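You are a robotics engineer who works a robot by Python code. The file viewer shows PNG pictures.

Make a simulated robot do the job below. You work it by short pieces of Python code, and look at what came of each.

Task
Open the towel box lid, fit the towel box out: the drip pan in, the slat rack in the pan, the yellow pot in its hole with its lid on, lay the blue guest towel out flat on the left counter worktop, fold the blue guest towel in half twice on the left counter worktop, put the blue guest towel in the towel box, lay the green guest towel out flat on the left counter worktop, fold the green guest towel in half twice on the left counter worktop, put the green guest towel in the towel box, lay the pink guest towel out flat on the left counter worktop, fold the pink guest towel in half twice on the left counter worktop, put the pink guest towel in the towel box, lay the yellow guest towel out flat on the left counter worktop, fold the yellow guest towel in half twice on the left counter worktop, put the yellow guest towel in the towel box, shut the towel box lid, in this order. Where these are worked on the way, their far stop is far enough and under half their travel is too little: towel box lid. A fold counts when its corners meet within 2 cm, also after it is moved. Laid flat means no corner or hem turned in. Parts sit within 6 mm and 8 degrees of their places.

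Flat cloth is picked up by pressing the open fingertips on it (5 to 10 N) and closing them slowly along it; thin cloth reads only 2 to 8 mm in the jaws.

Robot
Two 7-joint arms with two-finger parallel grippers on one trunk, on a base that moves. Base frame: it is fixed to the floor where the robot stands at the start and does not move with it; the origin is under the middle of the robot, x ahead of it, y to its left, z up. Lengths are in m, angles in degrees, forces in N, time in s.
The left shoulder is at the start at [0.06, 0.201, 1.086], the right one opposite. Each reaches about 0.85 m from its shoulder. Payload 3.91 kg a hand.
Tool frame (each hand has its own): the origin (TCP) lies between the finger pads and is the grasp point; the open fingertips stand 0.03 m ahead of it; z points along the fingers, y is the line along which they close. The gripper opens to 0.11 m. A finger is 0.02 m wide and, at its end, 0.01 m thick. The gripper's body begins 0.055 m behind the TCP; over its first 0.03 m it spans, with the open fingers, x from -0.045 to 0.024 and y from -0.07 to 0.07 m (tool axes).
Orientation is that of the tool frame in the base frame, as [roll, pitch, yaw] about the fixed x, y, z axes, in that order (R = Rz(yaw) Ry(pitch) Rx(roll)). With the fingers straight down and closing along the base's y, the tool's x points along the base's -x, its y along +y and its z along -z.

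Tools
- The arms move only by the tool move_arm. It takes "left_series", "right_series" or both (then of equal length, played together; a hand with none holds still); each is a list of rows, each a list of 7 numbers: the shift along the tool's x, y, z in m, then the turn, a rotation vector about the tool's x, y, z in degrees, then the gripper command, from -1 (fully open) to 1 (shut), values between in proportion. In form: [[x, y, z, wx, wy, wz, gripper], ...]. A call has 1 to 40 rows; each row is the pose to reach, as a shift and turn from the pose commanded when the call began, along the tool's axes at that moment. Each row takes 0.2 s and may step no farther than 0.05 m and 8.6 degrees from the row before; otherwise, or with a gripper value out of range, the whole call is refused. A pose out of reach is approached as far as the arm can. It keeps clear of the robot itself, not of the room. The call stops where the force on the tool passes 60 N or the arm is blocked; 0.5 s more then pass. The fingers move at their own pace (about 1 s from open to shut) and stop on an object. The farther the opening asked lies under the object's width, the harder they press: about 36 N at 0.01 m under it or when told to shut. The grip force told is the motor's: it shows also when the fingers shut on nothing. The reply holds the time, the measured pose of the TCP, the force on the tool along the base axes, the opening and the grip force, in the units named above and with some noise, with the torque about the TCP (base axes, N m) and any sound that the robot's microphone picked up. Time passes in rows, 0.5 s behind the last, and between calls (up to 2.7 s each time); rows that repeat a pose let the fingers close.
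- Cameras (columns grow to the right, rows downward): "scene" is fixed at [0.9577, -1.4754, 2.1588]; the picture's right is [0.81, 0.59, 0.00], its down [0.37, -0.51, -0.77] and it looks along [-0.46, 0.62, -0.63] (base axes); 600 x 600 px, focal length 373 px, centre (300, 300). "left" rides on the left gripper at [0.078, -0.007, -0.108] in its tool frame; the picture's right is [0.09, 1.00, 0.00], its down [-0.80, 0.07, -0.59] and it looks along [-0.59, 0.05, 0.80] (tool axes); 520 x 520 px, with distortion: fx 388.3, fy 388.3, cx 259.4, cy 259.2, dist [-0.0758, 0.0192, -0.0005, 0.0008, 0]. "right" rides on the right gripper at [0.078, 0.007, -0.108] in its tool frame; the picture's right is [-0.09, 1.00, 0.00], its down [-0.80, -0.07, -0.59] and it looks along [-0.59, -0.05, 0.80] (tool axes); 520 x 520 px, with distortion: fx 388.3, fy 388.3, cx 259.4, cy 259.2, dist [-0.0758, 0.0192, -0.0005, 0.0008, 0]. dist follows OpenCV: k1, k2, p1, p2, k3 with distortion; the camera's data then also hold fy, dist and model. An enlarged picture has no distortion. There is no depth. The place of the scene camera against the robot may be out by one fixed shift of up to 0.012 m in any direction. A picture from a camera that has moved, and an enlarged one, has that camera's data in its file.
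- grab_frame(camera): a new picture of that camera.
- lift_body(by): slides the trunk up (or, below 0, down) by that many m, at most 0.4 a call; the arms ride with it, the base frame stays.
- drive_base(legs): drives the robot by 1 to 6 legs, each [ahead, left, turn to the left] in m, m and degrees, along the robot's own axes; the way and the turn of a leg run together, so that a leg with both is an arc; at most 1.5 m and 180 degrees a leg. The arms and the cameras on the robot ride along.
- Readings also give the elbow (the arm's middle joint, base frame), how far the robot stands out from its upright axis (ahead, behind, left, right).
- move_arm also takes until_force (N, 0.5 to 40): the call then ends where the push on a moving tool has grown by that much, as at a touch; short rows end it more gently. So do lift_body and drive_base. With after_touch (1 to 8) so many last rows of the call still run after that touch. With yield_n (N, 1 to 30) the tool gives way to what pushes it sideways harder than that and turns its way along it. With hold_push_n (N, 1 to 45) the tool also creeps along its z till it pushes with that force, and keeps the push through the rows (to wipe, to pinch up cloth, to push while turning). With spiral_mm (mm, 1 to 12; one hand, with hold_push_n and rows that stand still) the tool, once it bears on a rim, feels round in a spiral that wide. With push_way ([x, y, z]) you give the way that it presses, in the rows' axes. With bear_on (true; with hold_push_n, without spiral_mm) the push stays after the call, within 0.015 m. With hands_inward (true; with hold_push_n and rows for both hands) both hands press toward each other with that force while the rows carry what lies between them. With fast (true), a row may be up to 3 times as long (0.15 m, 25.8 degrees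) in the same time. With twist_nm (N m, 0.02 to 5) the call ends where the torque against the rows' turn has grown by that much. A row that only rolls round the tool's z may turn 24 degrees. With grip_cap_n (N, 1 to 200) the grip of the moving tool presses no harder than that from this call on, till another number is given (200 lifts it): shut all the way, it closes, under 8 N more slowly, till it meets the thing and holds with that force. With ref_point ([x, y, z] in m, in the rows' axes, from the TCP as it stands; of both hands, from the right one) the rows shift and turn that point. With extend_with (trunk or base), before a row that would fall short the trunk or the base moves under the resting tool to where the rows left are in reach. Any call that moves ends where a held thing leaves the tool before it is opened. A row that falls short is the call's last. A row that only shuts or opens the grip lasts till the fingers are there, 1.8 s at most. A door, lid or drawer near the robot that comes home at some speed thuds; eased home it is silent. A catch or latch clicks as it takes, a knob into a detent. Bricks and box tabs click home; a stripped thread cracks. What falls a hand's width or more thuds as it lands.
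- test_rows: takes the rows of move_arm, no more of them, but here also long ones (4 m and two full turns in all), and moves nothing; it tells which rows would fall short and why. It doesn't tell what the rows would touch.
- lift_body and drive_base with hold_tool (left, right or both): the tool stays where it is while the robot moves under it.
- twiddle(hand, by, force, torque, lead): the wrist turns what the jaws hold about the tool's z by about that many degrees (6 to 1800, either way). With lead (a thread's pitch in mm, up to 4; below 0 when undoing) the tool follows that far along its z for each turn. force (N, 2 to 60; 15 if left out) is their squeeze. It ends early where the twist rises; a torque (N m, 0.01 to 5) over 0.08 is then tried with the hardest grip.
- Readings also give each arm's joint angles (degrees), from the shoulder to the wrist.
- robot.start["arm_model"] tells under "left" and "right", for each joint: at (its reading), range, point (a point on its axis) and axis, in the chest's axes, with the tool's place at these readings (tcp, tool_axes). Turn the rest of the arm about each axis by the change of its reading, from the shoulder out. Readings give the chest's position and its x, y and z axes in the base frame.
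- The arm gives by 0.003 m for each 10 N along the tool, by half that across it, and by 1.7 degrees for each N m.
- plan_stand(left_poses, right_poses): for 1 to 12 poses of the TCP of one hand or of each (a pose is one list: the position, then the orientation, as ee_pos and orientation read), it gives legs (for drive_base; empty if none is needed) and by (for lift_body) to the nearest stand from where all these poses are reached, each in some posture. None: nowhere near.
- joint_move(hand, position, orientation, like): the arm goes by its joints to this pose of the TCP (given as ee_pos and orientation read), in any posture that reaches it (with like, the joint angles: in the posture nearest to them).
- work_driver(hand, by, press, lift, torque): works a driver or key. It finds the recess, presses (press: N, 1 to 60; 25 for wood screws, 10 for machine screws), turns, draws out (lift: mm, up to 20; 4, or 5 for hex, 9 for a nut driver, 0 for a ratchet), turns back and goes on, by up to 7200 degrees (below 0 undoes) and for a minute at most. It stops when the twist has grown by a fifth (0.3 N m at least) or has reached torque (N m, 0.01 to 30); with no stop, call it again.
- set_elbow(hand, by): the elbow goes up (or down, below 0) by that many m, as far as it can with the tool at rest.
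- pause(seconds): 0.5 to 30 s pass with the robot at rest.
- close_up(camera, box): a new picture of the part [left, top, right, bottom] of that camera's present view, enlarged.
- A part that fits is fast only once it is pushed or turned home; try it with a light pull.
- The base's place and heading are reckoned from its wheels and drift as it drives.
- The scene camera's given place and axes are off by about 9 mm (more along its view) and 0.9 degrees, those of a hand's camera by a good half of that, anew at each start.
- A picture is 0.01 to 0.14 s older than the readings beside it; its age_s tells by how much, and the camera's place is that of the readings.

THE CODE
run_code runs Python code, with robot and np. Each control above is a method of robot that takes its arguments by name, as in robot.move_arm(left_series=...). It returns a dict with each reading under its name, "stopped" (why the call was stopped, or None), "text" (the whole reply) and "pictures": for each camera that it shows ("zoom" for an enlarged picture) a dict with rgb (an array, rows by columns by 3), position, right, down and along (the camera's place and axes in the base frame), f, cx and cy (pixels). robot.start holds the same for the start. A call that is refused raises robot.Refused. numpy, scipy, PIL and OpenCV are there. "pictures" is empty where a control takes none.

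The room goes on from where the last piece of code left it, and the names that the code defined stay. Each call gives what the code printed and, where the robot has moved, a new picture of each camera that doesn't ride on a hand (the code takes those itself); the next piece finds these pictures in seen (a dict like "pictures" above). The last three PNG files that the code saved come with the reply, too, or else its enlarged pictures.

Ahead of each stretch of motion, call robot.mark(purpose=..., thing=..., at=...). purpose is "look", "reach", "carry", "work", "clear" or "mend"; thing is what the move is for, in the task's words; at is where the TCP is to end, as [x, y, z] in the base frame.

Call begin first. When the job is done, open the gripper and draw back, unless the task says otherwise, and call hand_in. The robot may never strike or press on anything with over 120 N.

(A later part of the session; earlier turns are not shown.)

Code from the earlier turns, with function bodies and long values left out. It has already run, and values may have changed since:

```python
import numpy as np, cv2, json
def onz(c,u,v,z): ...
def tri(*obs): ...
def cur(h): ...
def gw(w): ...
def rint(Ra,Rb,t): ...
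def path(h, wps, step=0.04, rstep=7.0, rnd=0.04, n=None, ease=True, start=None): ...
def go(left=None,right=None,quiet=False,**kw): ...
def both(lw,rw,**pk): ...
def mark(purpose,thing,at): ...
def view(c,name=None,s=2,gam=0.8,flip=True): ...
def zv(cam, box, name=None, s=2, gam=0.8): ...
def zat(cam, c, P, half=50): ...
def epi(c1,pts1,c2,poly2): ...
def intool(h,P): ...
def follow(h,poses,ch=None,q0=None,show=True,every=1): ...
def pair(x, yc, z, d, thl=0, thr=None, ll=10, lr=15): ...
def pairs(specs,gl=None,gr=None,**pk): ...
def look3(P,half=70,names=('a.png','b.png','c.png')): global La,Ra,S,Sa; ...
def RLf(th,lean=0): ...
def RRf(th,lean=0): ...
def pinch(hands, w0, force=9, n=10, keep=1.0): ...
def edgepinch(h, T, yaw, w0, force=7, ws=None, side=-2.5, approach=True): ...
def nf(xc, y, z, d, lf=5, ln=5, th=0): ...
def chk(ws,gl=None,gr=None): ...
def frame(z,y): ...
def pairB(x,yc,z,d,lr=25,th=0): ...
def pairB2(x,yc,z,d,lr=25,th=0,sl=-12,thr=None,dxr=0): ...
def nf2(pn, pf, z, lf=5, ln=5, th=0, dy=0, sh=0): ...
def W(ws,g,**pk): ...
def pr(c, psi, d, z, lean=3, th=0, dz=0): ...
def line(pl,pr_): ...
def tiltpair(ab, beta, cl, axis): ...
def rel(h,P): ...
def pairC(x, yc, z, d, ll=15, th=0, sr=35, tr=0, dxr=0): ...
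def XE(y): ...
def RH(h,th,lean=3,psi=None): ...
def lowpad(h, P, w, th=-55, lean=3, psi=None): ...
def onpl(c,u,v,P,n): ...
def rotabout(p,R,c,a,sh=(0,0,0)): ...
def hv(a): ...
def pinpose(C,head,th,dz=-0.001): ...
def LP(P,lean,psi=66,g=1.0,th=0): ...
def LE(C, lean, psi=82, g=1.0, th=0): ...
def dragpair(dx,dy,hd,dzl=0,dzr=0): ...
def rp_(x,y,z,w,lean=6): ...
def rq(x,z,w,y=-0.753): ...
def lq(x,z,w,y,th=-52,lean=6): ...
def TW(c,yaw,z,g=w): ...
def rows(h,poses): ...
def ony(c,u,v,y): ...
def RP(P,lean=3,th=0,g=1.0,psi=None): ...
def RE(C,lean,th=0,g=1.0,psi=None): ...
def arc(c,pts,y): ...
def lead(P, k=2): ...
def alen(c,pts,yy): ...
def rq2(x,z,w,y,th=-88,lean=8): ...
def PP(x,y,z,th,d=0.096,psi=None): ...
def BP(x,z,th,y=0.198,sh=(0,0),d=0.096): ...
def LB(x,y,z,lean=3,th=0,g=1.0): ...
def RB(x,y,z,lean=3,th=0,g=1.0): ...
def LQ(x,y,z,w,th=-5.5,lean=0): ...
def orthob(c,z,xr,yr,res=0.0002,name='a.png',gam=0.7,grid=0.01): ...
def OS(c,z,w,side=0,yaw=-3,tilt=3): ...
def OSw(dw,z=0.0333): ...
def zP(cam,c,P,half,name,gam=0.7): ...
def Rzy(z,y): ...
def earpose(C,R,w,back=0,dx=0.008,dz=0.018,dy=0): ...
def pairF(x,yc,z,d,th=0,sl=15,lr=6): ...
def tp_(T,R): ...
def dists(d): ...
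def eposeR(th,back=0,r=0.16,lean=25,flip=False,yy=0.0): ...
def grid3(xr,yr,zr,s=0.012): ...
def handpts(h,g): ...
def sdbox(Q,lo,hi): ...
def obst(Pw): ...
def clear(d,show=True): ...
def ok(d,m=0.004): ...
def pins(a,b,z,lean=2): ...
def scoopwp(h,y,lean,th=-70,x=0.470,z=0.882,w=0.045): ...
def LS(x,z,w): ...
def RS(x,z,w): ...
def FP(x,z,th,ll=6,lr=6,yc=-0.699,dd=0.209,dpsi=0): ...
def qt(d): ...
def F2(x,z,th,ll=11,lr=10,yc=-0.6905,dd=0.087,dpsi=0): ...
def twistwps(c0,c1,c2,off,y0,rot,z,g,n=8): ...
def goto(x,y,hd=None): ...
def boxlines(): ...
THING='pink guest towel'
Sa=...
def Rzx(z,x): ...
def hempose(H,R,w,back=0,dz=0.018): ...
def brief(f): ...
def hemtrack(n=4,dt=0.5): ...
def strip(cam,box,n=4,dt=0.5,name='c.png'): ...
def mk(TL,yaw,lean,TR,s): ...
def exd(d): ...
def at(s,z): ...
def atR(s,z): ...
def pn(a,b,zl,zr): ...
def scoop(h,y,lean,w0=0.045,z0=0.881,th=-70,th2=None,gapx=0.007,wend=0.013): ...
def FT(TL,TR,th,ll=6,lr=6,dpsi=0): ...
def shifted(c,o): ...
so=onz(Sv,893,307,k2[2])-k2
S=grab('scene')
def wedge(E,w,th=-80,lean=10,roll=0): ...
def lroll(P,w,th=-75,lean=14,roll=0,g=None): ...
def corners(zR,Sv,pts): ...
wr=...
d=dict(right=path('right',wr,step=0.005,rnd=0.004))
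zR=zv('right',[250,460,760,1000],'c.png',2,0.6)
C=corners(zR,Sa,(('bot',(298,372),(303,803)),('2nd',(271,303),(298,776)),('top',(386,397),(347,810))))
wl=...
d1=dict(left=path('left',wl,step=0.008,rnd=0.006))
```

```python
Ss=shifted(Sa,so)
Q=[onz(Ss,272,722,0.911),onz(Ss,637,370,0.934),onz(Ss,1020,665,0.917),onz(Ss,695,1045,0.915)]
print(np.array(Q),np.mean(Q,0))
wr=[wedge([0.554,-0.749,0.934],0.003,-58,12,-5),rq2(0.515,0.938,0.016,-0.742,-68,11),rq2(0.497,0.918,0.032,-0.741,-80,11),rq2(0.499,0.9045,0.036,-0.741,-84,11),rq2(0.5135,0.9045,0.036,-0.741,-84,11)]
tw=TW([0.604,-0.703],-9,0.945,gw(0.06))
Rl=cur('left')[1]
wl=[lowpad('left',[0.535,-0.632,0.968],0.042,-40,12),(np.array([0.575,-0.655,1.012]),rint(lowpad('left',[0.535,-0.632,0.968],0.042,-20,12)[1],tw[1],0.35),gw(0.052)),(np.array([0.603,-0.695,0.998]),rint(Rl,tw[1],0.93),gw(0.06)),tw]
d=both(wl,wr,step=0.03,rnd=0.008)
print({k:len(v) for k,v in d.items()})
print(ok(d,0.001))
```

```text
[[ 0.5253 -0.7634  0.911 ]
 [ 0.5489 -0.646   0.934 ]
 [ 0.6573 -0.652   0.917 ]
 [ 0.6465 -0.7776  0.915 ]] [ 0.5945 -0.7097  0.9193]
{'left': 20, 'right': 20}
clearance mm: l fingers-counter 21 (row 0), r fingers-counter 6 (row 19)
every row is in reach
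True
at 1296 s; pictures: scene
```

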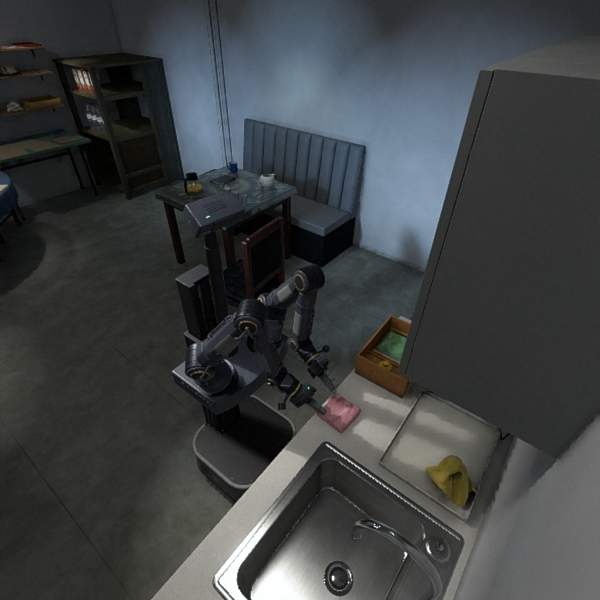

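```python
mark('reach',THING,tw[0]); go(**d)
look3(np.array([0.58,-0.70,0.925]),half=36)
zR=zv('right',[330,560,700,1040],'c.png',2,0.6)
```

```text
t=1302.2 stop=None
 l p=[0.6044, -0.7026, 0.9744] o=[-179.9, 0.0, 170.9] F=[0.2, 0.1, 0.6] M=[-0.03, 0.01, 0.01] w=0.0583 gf=0.0 q=[-38.8, 55.2, -31.0, 74.2, 7.0, 61.7, 7.6]
 r p=[0.484, -0.7465, 0.9268] o=[-96.2, 1.0, -81.0] F=[0.9, 0.8, -1.3] M=[0.0, -0.12, -0.13] w=0.0360 gf=0.1 q=[-46.7, 74.7, -14.3, 133.1, 30.3, -96.4, -83.0]
  >> left joints allow a turn about the tool's z of: [210.0, 0.0] | right joints allow a turn about the tool's z of: [360.0, 0.0]
at 1302 s; pictures: scene, a.png, b.png, c.png
```

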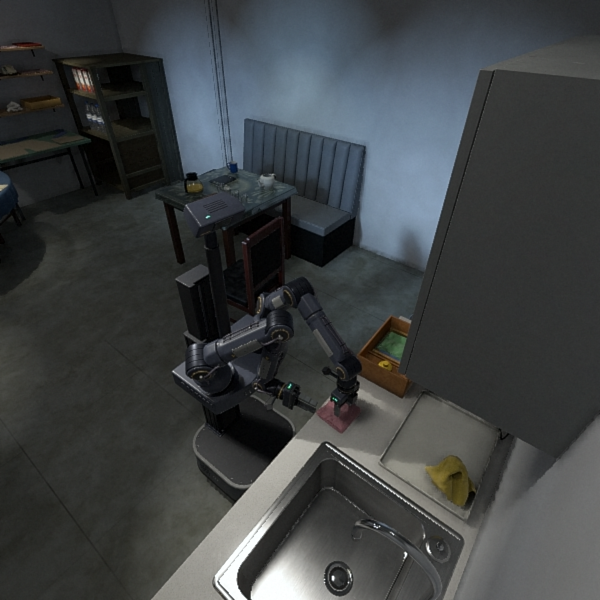

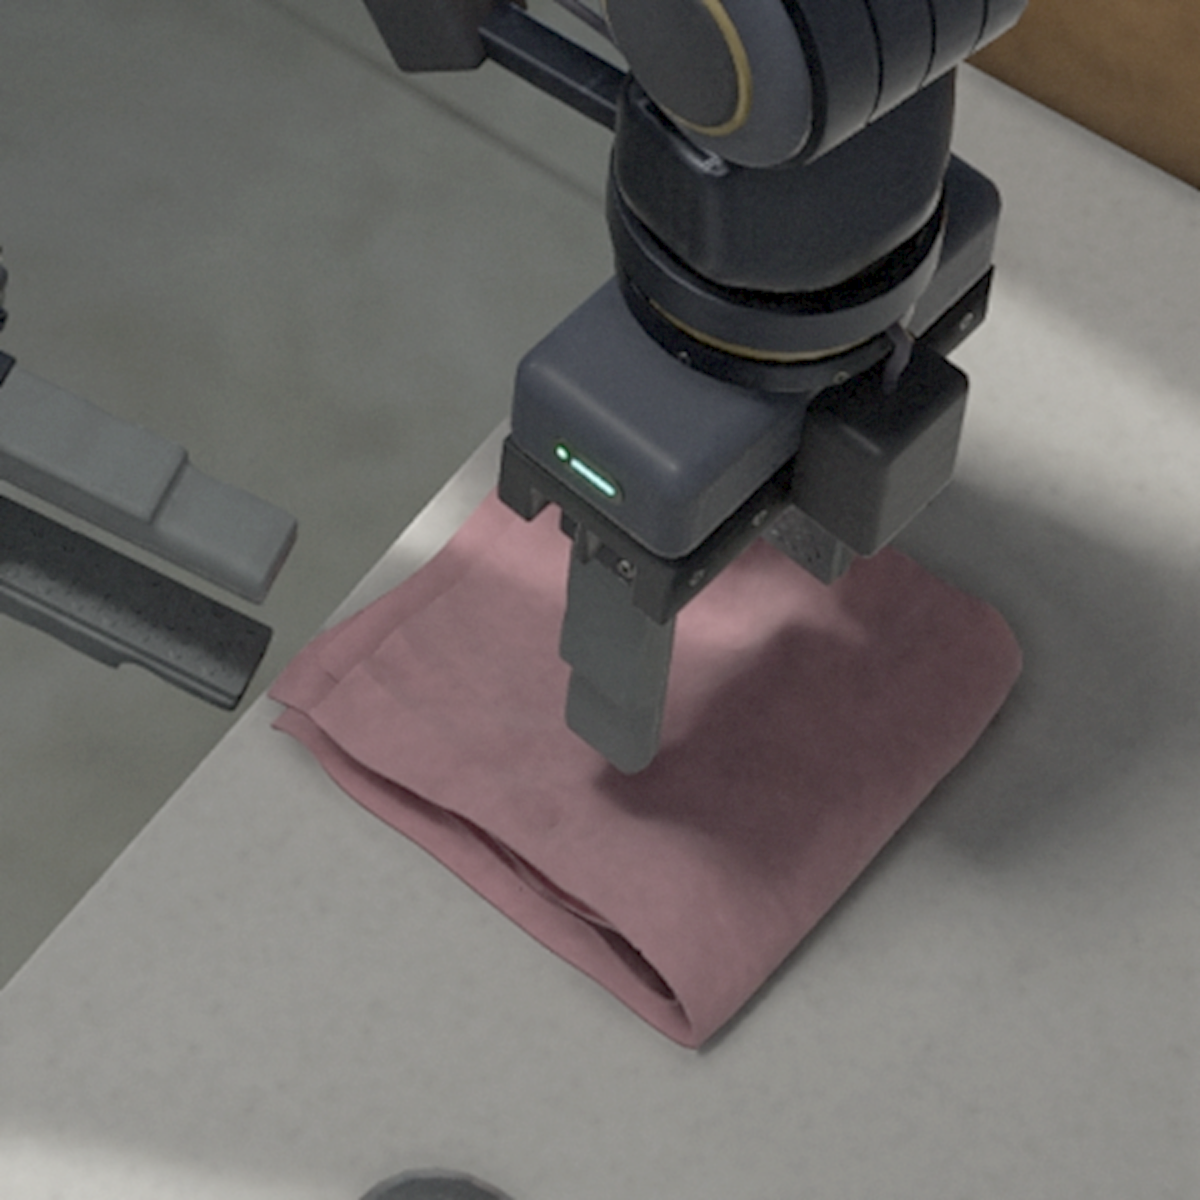

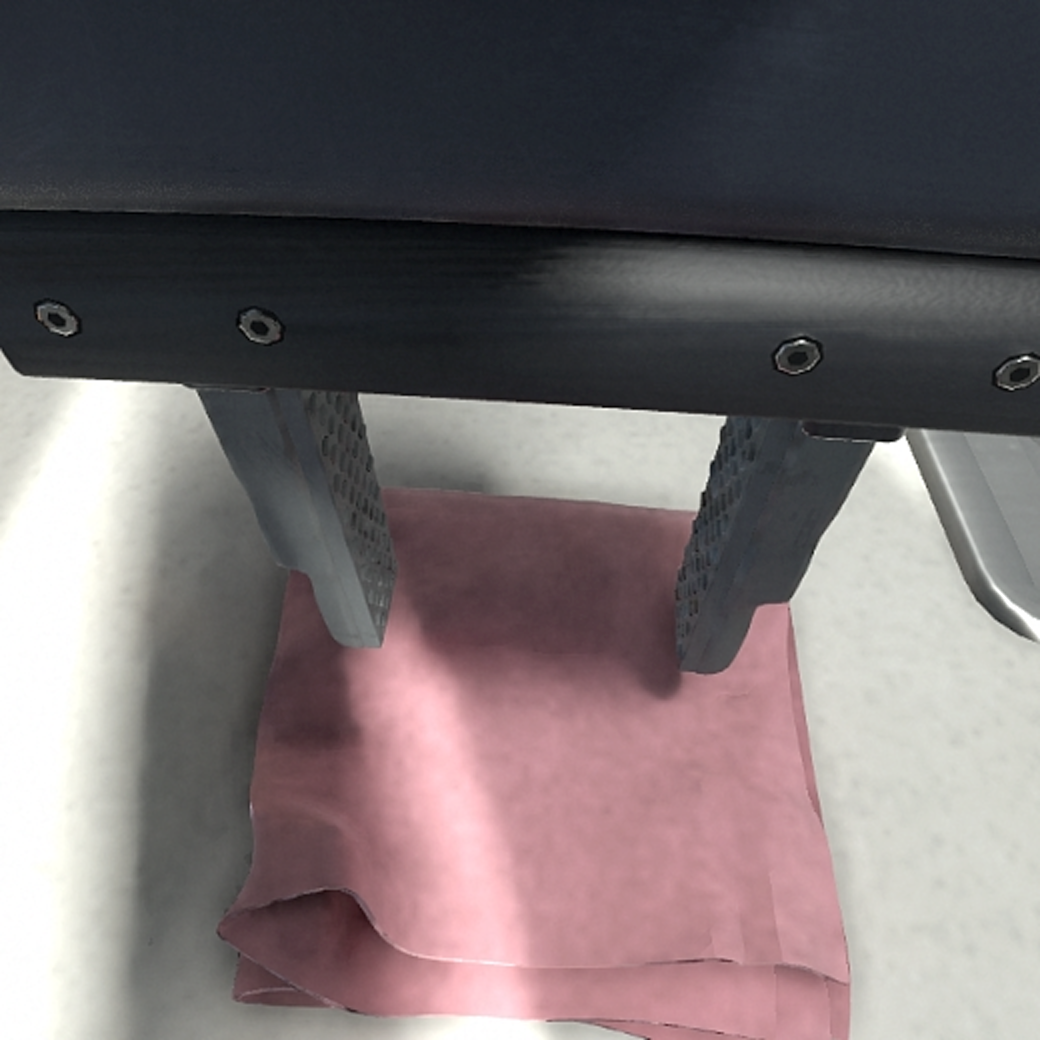

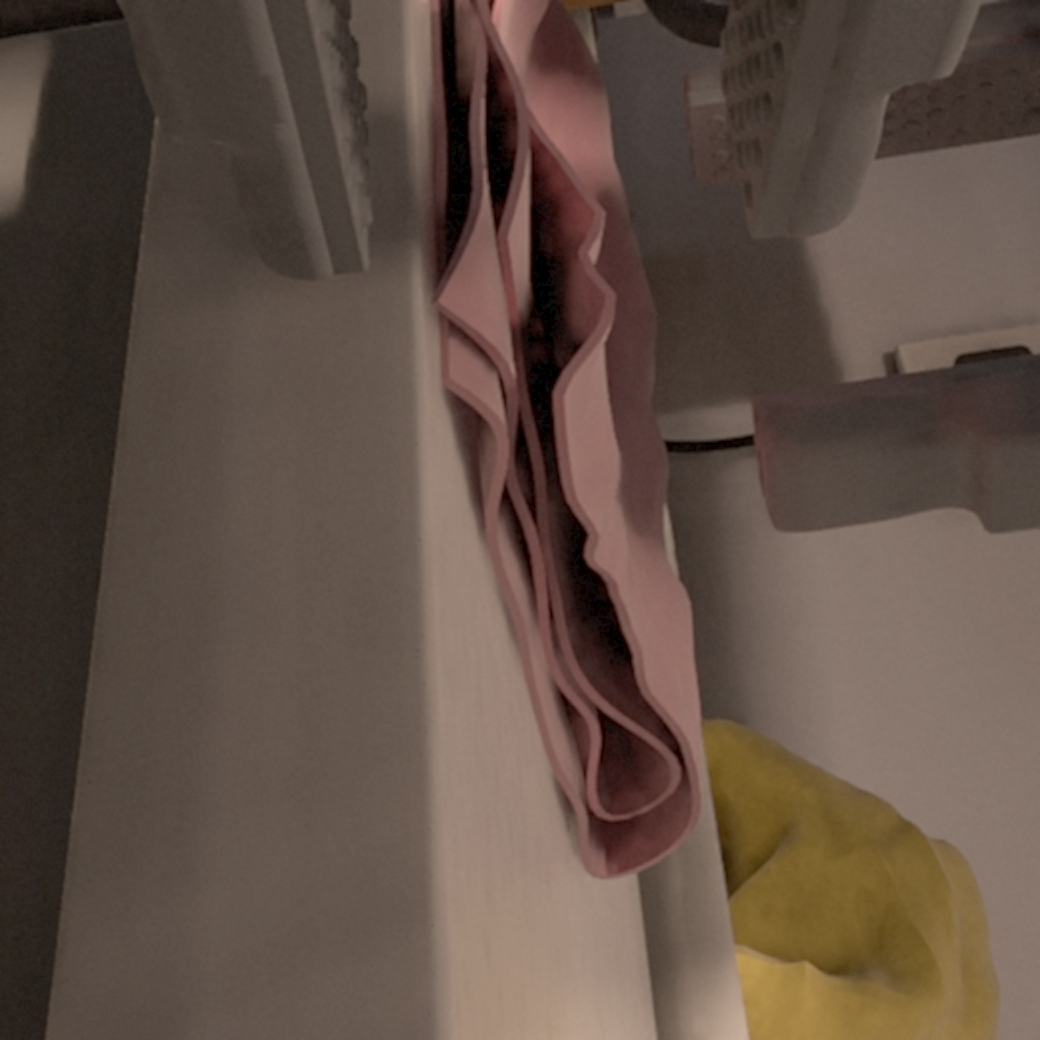

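```python
zS=zat('scene',S,np.array([0.535,-0.752,0.915]),14); vS=view(zS,'a.png',2,0.8,flip=False)
zR=zv('right',[450,600,620,790],'c.png',2,0.6)
zL=zv('left',[660,860,900,1040],'b.png',2,0.8)
```

```text
at 1302 s; pictures: a.png, c.png, b.png
```

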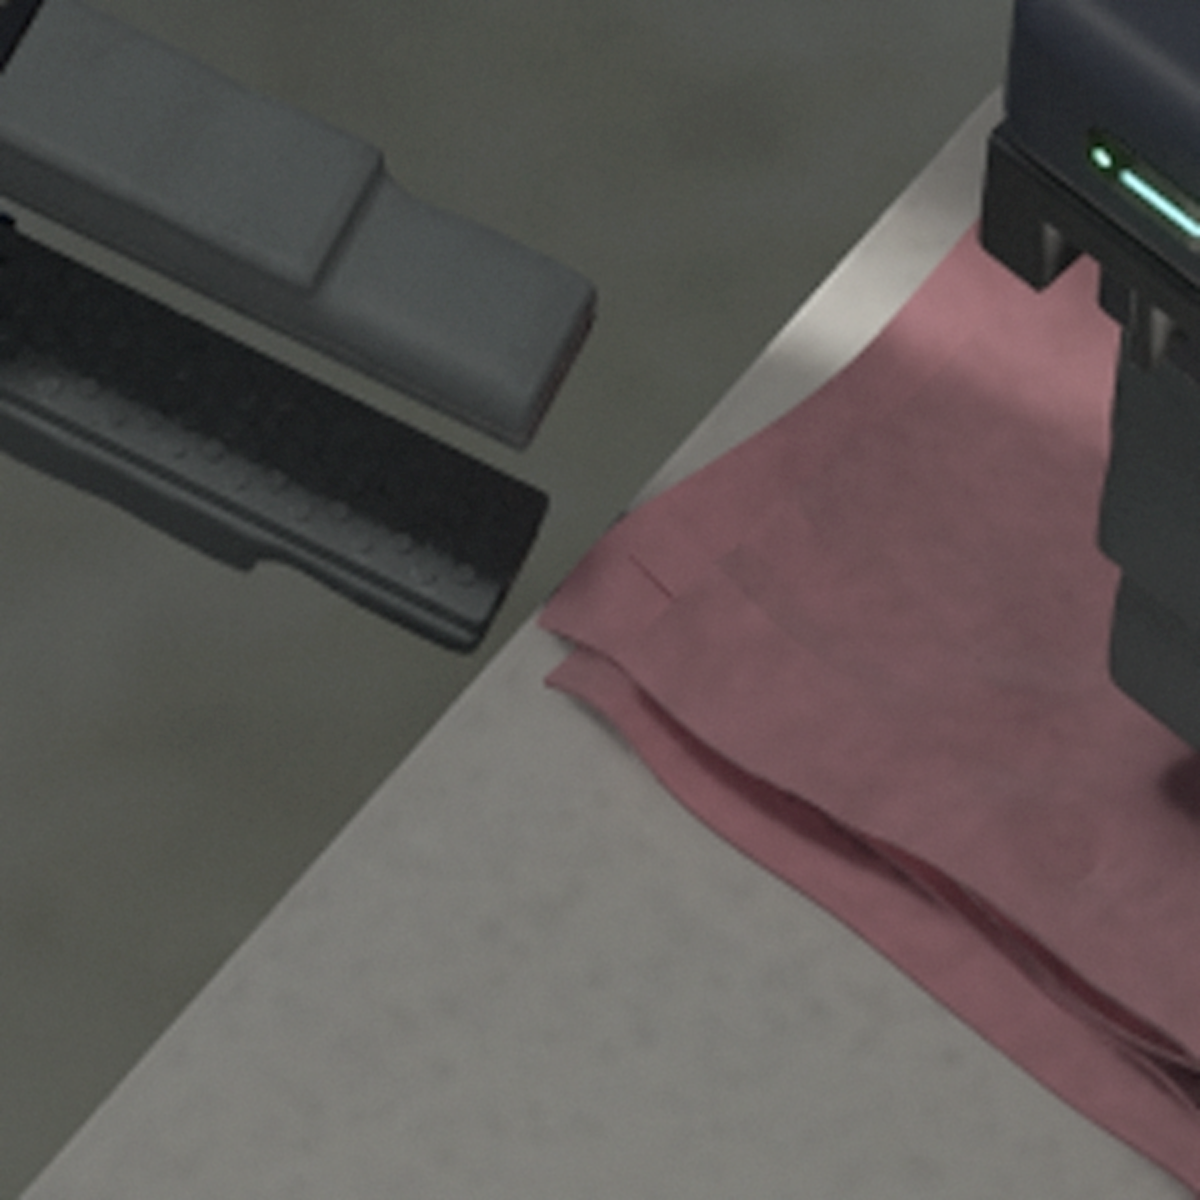

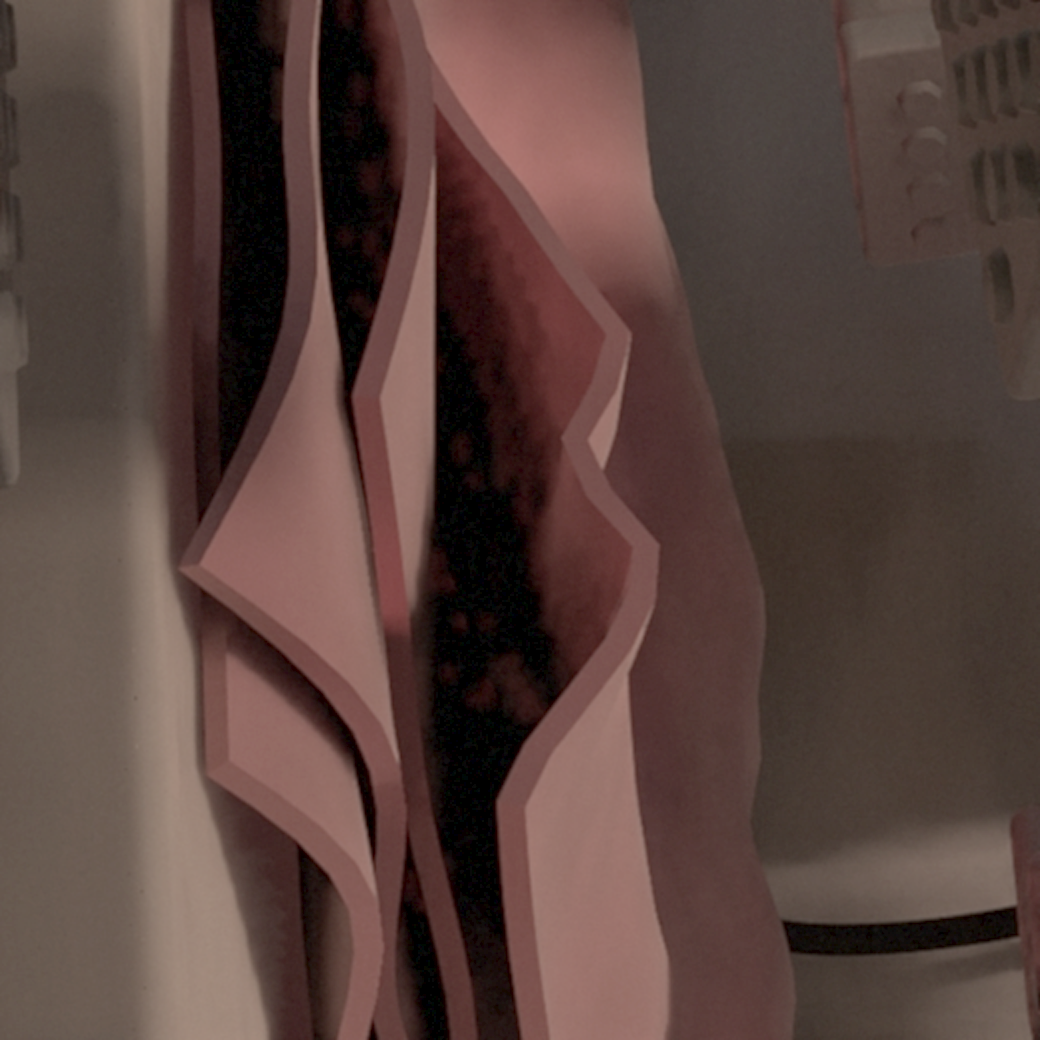

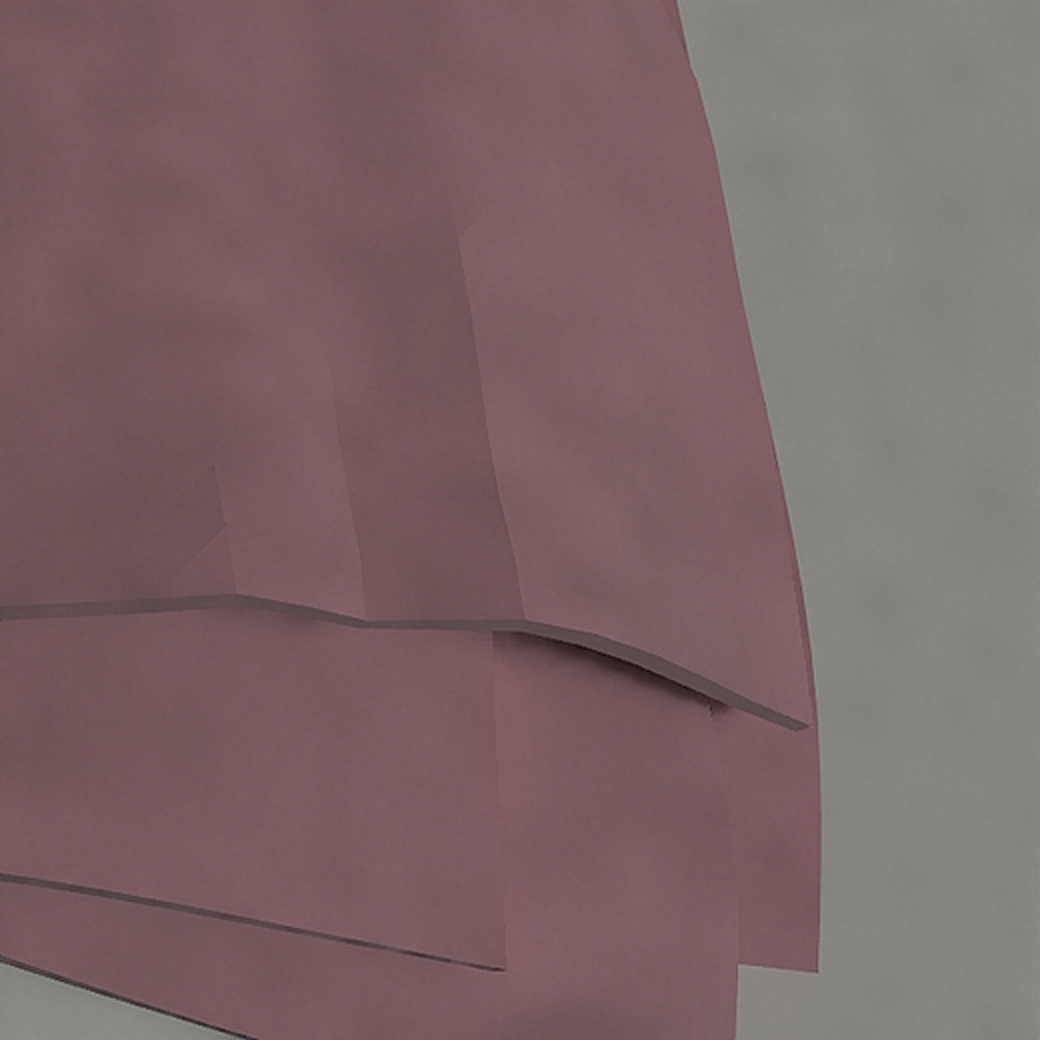

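```python
C=corners(zR,vS,(('bot',(215,772),(546,683)),('2nd',(190,570),(538,622)),('3rd',(364,398),(630,555)),('top',(510,803),(624,662))))
for k,l,r in (('bot',(817,970),(215,772)),('3rd',(504,969),(364,398)),('top',(805,728),(510,803))): print(k,tri((zL,*l),(zR,*r)))
```

```text
bot (array([ 0.5235, -0.7598,  0.9088]), [0.0032, 0.0032])
2nd (array([ 0.5183, -0.754 ,  0.9092]), [0.0029, 0.0029])
3rd (array([ 0.5241, -0.7436,  0.9158]), [0.0029, 0.0029])
top (array([ 0.5328, -0.7577,  0.9191]), [0.0032, 0.0032])
bot 2nd [ 5.3 -5.8 -0.4] 7.8
bot 3rd [ -0.5 -16.2  -6.9] 17.6
bot top [ -9.3  -2.1 -10.3] 14.0
2nd 3rd [ -5.8 -10.4  -6.6] 13.6
2nd top [-14.5   3.7  -9.9] 18.0
3rd top [-8.7 14.1 -3.3] 16.9
bot (array([ 0.5253, -0.757 ,  0.9106]), [0.0012, 0.0012])
3rd (array([ 0.5262, -0.7408,  0.9174]), [0.0014, 0.0014])
top (array([ 0.534 , -0.7554,  0.9212]), [0.0013, 0.0013])
at 1302 s; pictures: none, as the robot has not moved
```

```python
g_=gw(0.06)
wl=[TW([0.605,-0.705],-9,0.922,g_),TW([0.605,-0.705],-9,0.9122,g_)]
mark('work',THING,wl[-1][0]); go(left=path('left',wl,step=0.008,rnd=0.002))
wl=[TW([0.596,-0.7025],-4,0.9122,g_),TW([0.585,-0.701],-2,0.9122,g_),TW([0.563,-0.701],-2,0.9122,g_)]
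d=dict(left=path('left',wl,step=0.005,rnd=0.004))
if ok(d,-0.01):
    mark('work',THING,wl[-1][0]); go(**d)
look3(np.array([0.55,-0.71,0.925]),half=36)
zR=zv('right',[330,400,760,900],'c.png',2,0.6)
```

```text
t=1303.7 stop=None
 l p=[0.6053, -0.7046, 0.9439] o=[-179.8, 0.1, 170.8] F=[0.6, 0.6, 5.9] M=[-0.13, 0.02, 0.01] w=0.0583 gf=0.1 q=[-36.7, 57.5, -28.5, 75.2, 5.9, 57.5, 8.4]
  >> left joints allow a turn about the tool's z of: [210.0, 0.0]
clearance mm: l fingers-counter 5 (row 1)
every row is in reach
t=1306.0 stop=None
 l p=[0.5637, -0.7006, 0.944] o=[-179.8, 0.1, 177.7] F=[1.5, 0.2, 5.0] M=[-0.08, -0.02, 0.02] w=0.0583 gf=0.1 q=[-39.7, 52.2, -27.7, 86.1, 3.8, 52.3, 17.7]
  >> left joints allow a turn about the tool's z of: [230.0, -20.0]
at 1306 s; pictures: scene, a.png, b.png, c.png
```

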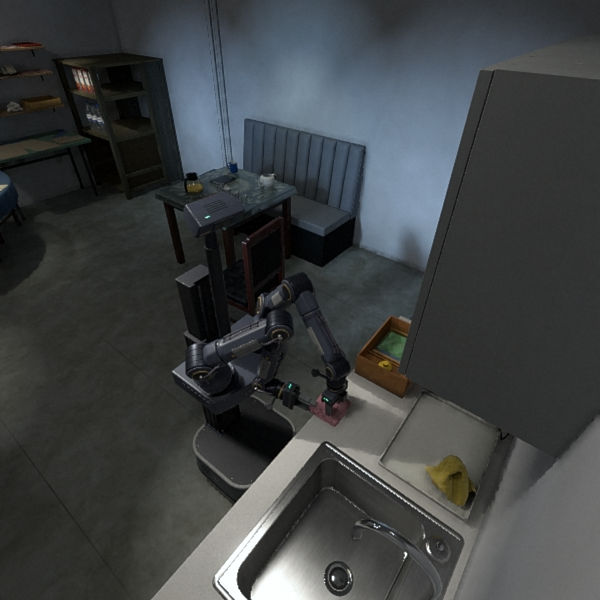

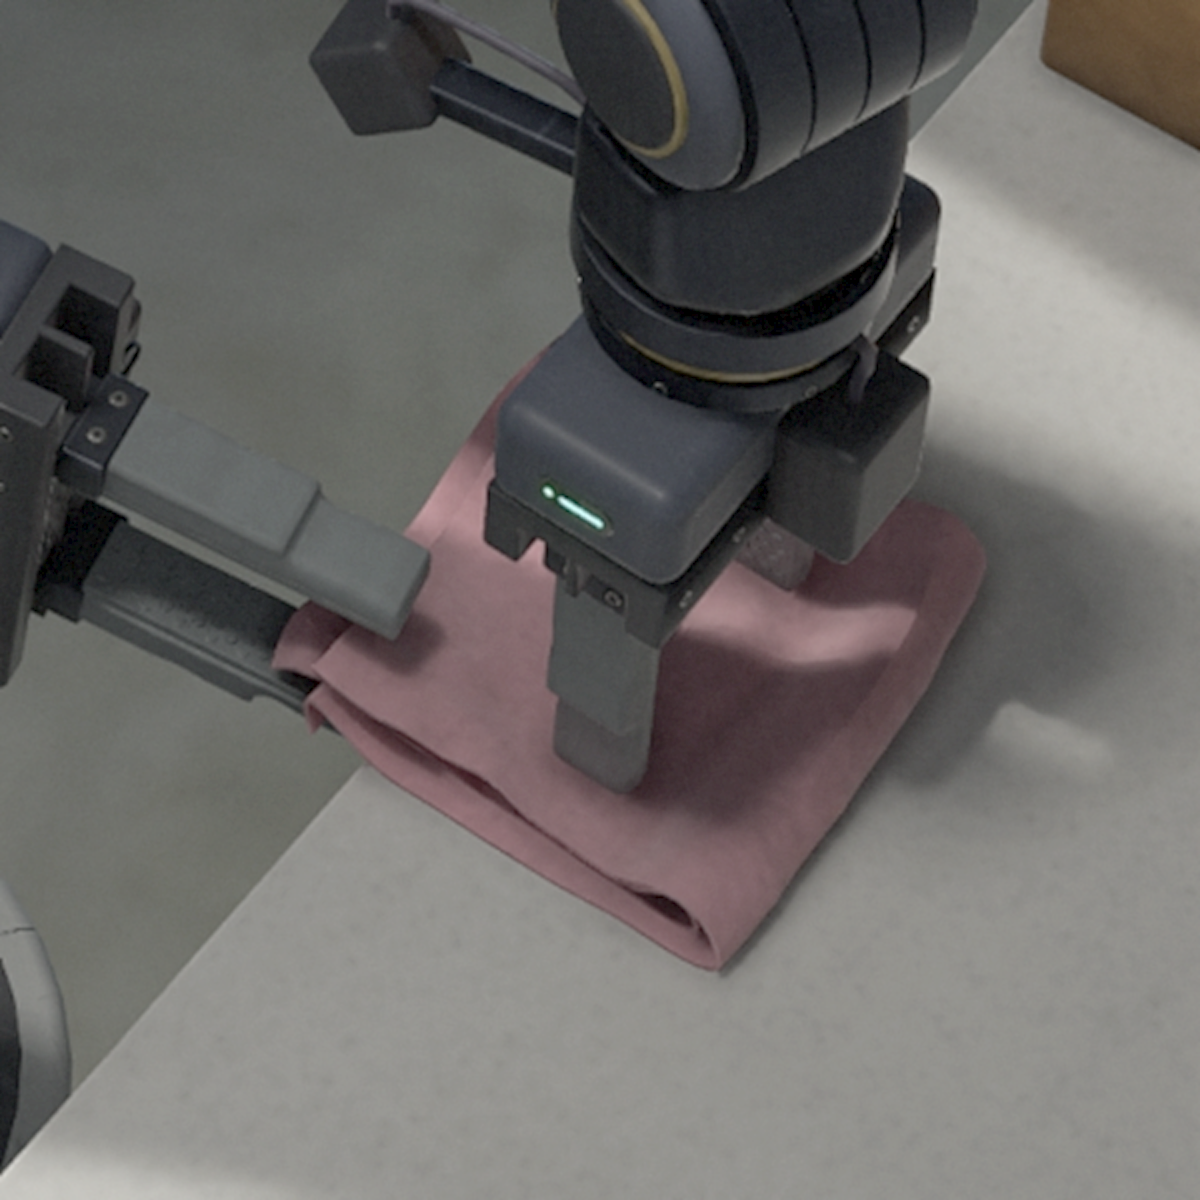

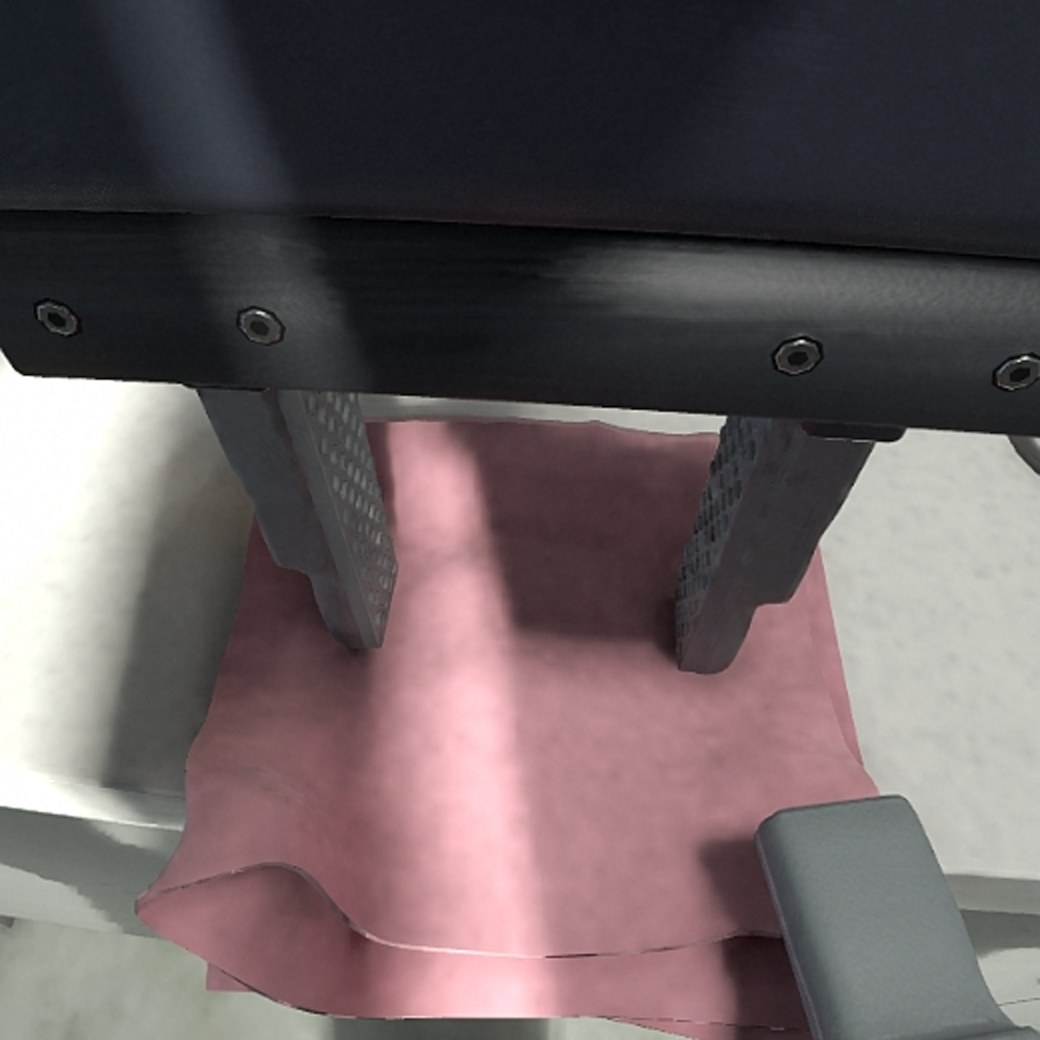

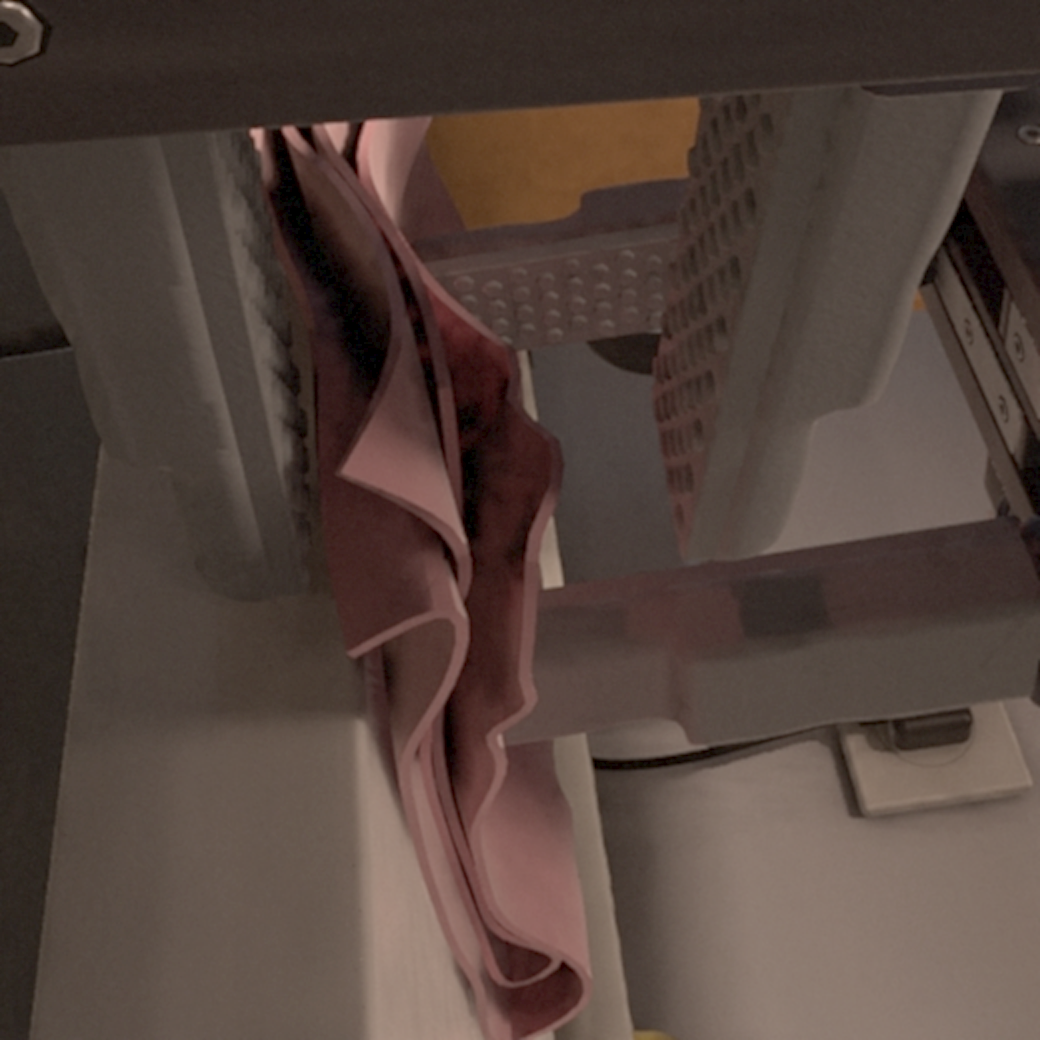

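```python
zS=zat('scene',S,np.array([0.50,-0.752,0.912]),14); vS=view(zS,'a.png',2,0.7,flip=False)
Ss=shifted(vS,so)
zR2=zv('right',[430,500,680,780],'c.png',2,0.5)
```

```text
at 1306 s; pictures: a.png, c.png
```

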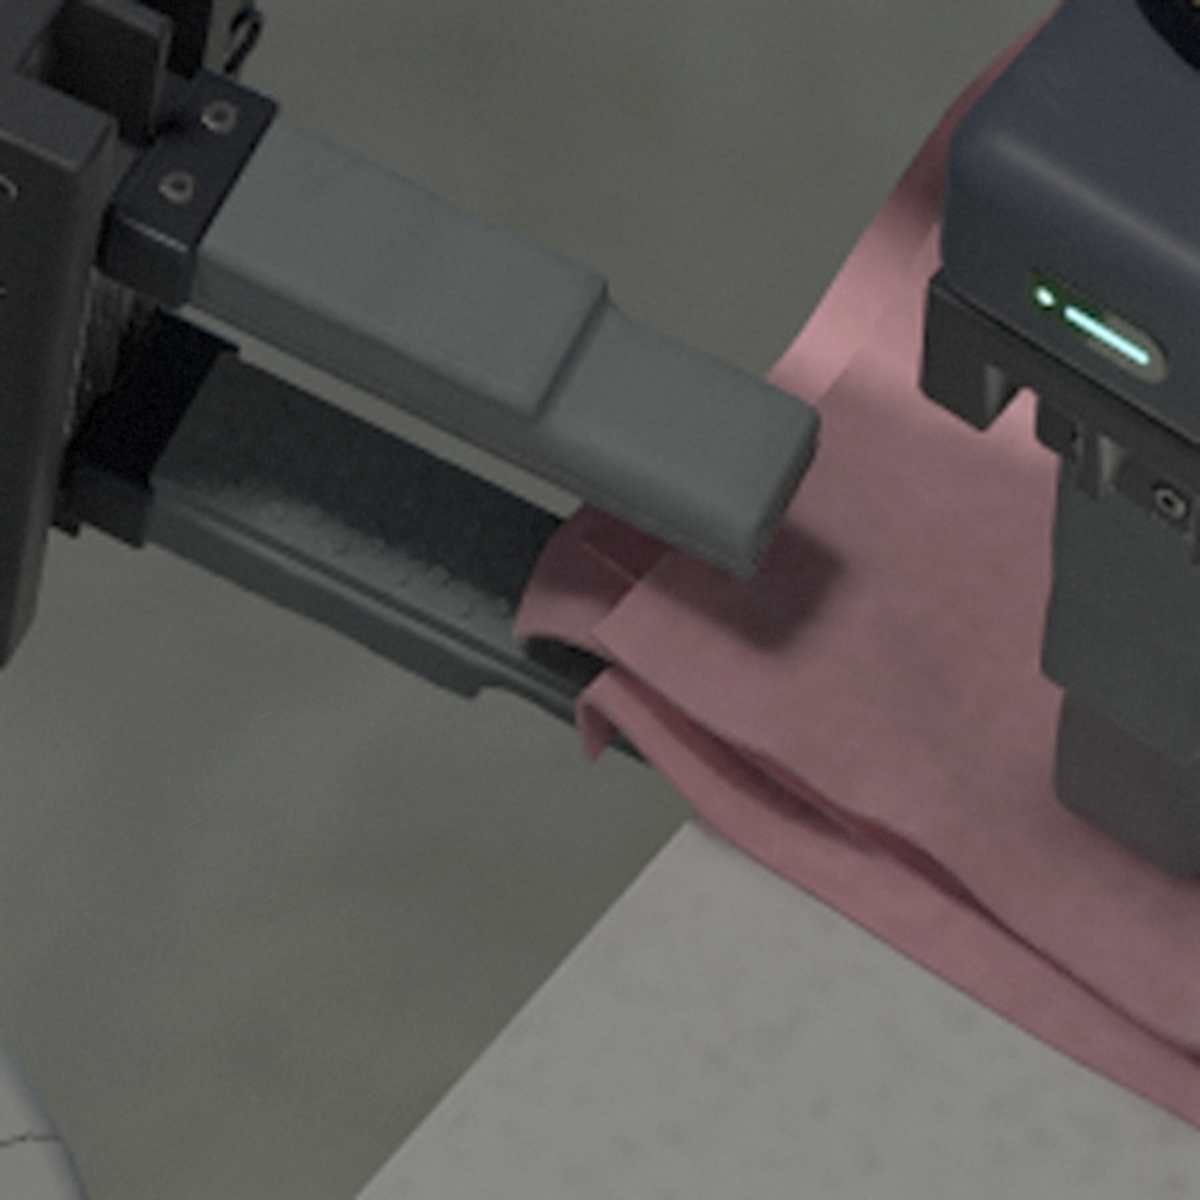

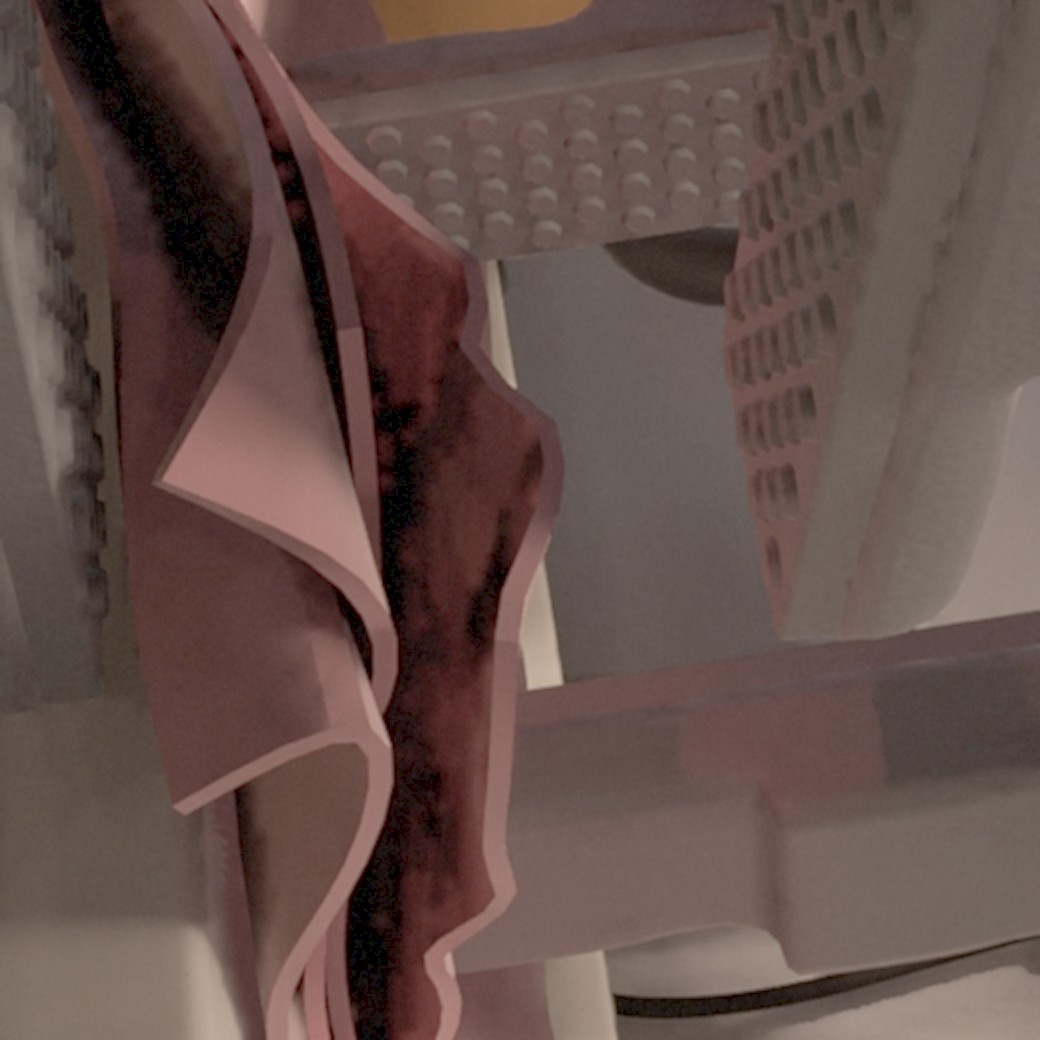

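```python
wr=[rq2(0.507,0.9065,0.036,-0.7415,-84,11),rq2(0.4995,0.9085,0.034,-0.7425,-84,11)]
mark('mend',THING,wr[-1][0]); go(right=path('right',wr,step=0.004,rnd=0.003))
look3(np.array([0.51,-0.74,0.915]),half=20)
zR=zv('right',[400,480,700,820],'c.png',2,0.55)
```

```text
t=1307.2 stop=None
 r p=[0.4701, -0.7476, 0.93] o=[-96.3, 1.0, -80.9] F=[1.2, 0.6, -1.2] M=[0.01, -0.1, -0.09] w=0.0360 gf=0.1 q=[-47.7, 74.7, -13.0, 135.3, 32.1, -98.4, -82.3]
  >> right joints allow a turn about the tool's z of: [360.0, -10.0]
at 1307 s; pictures: scene, a.png, b.png, c.png
```

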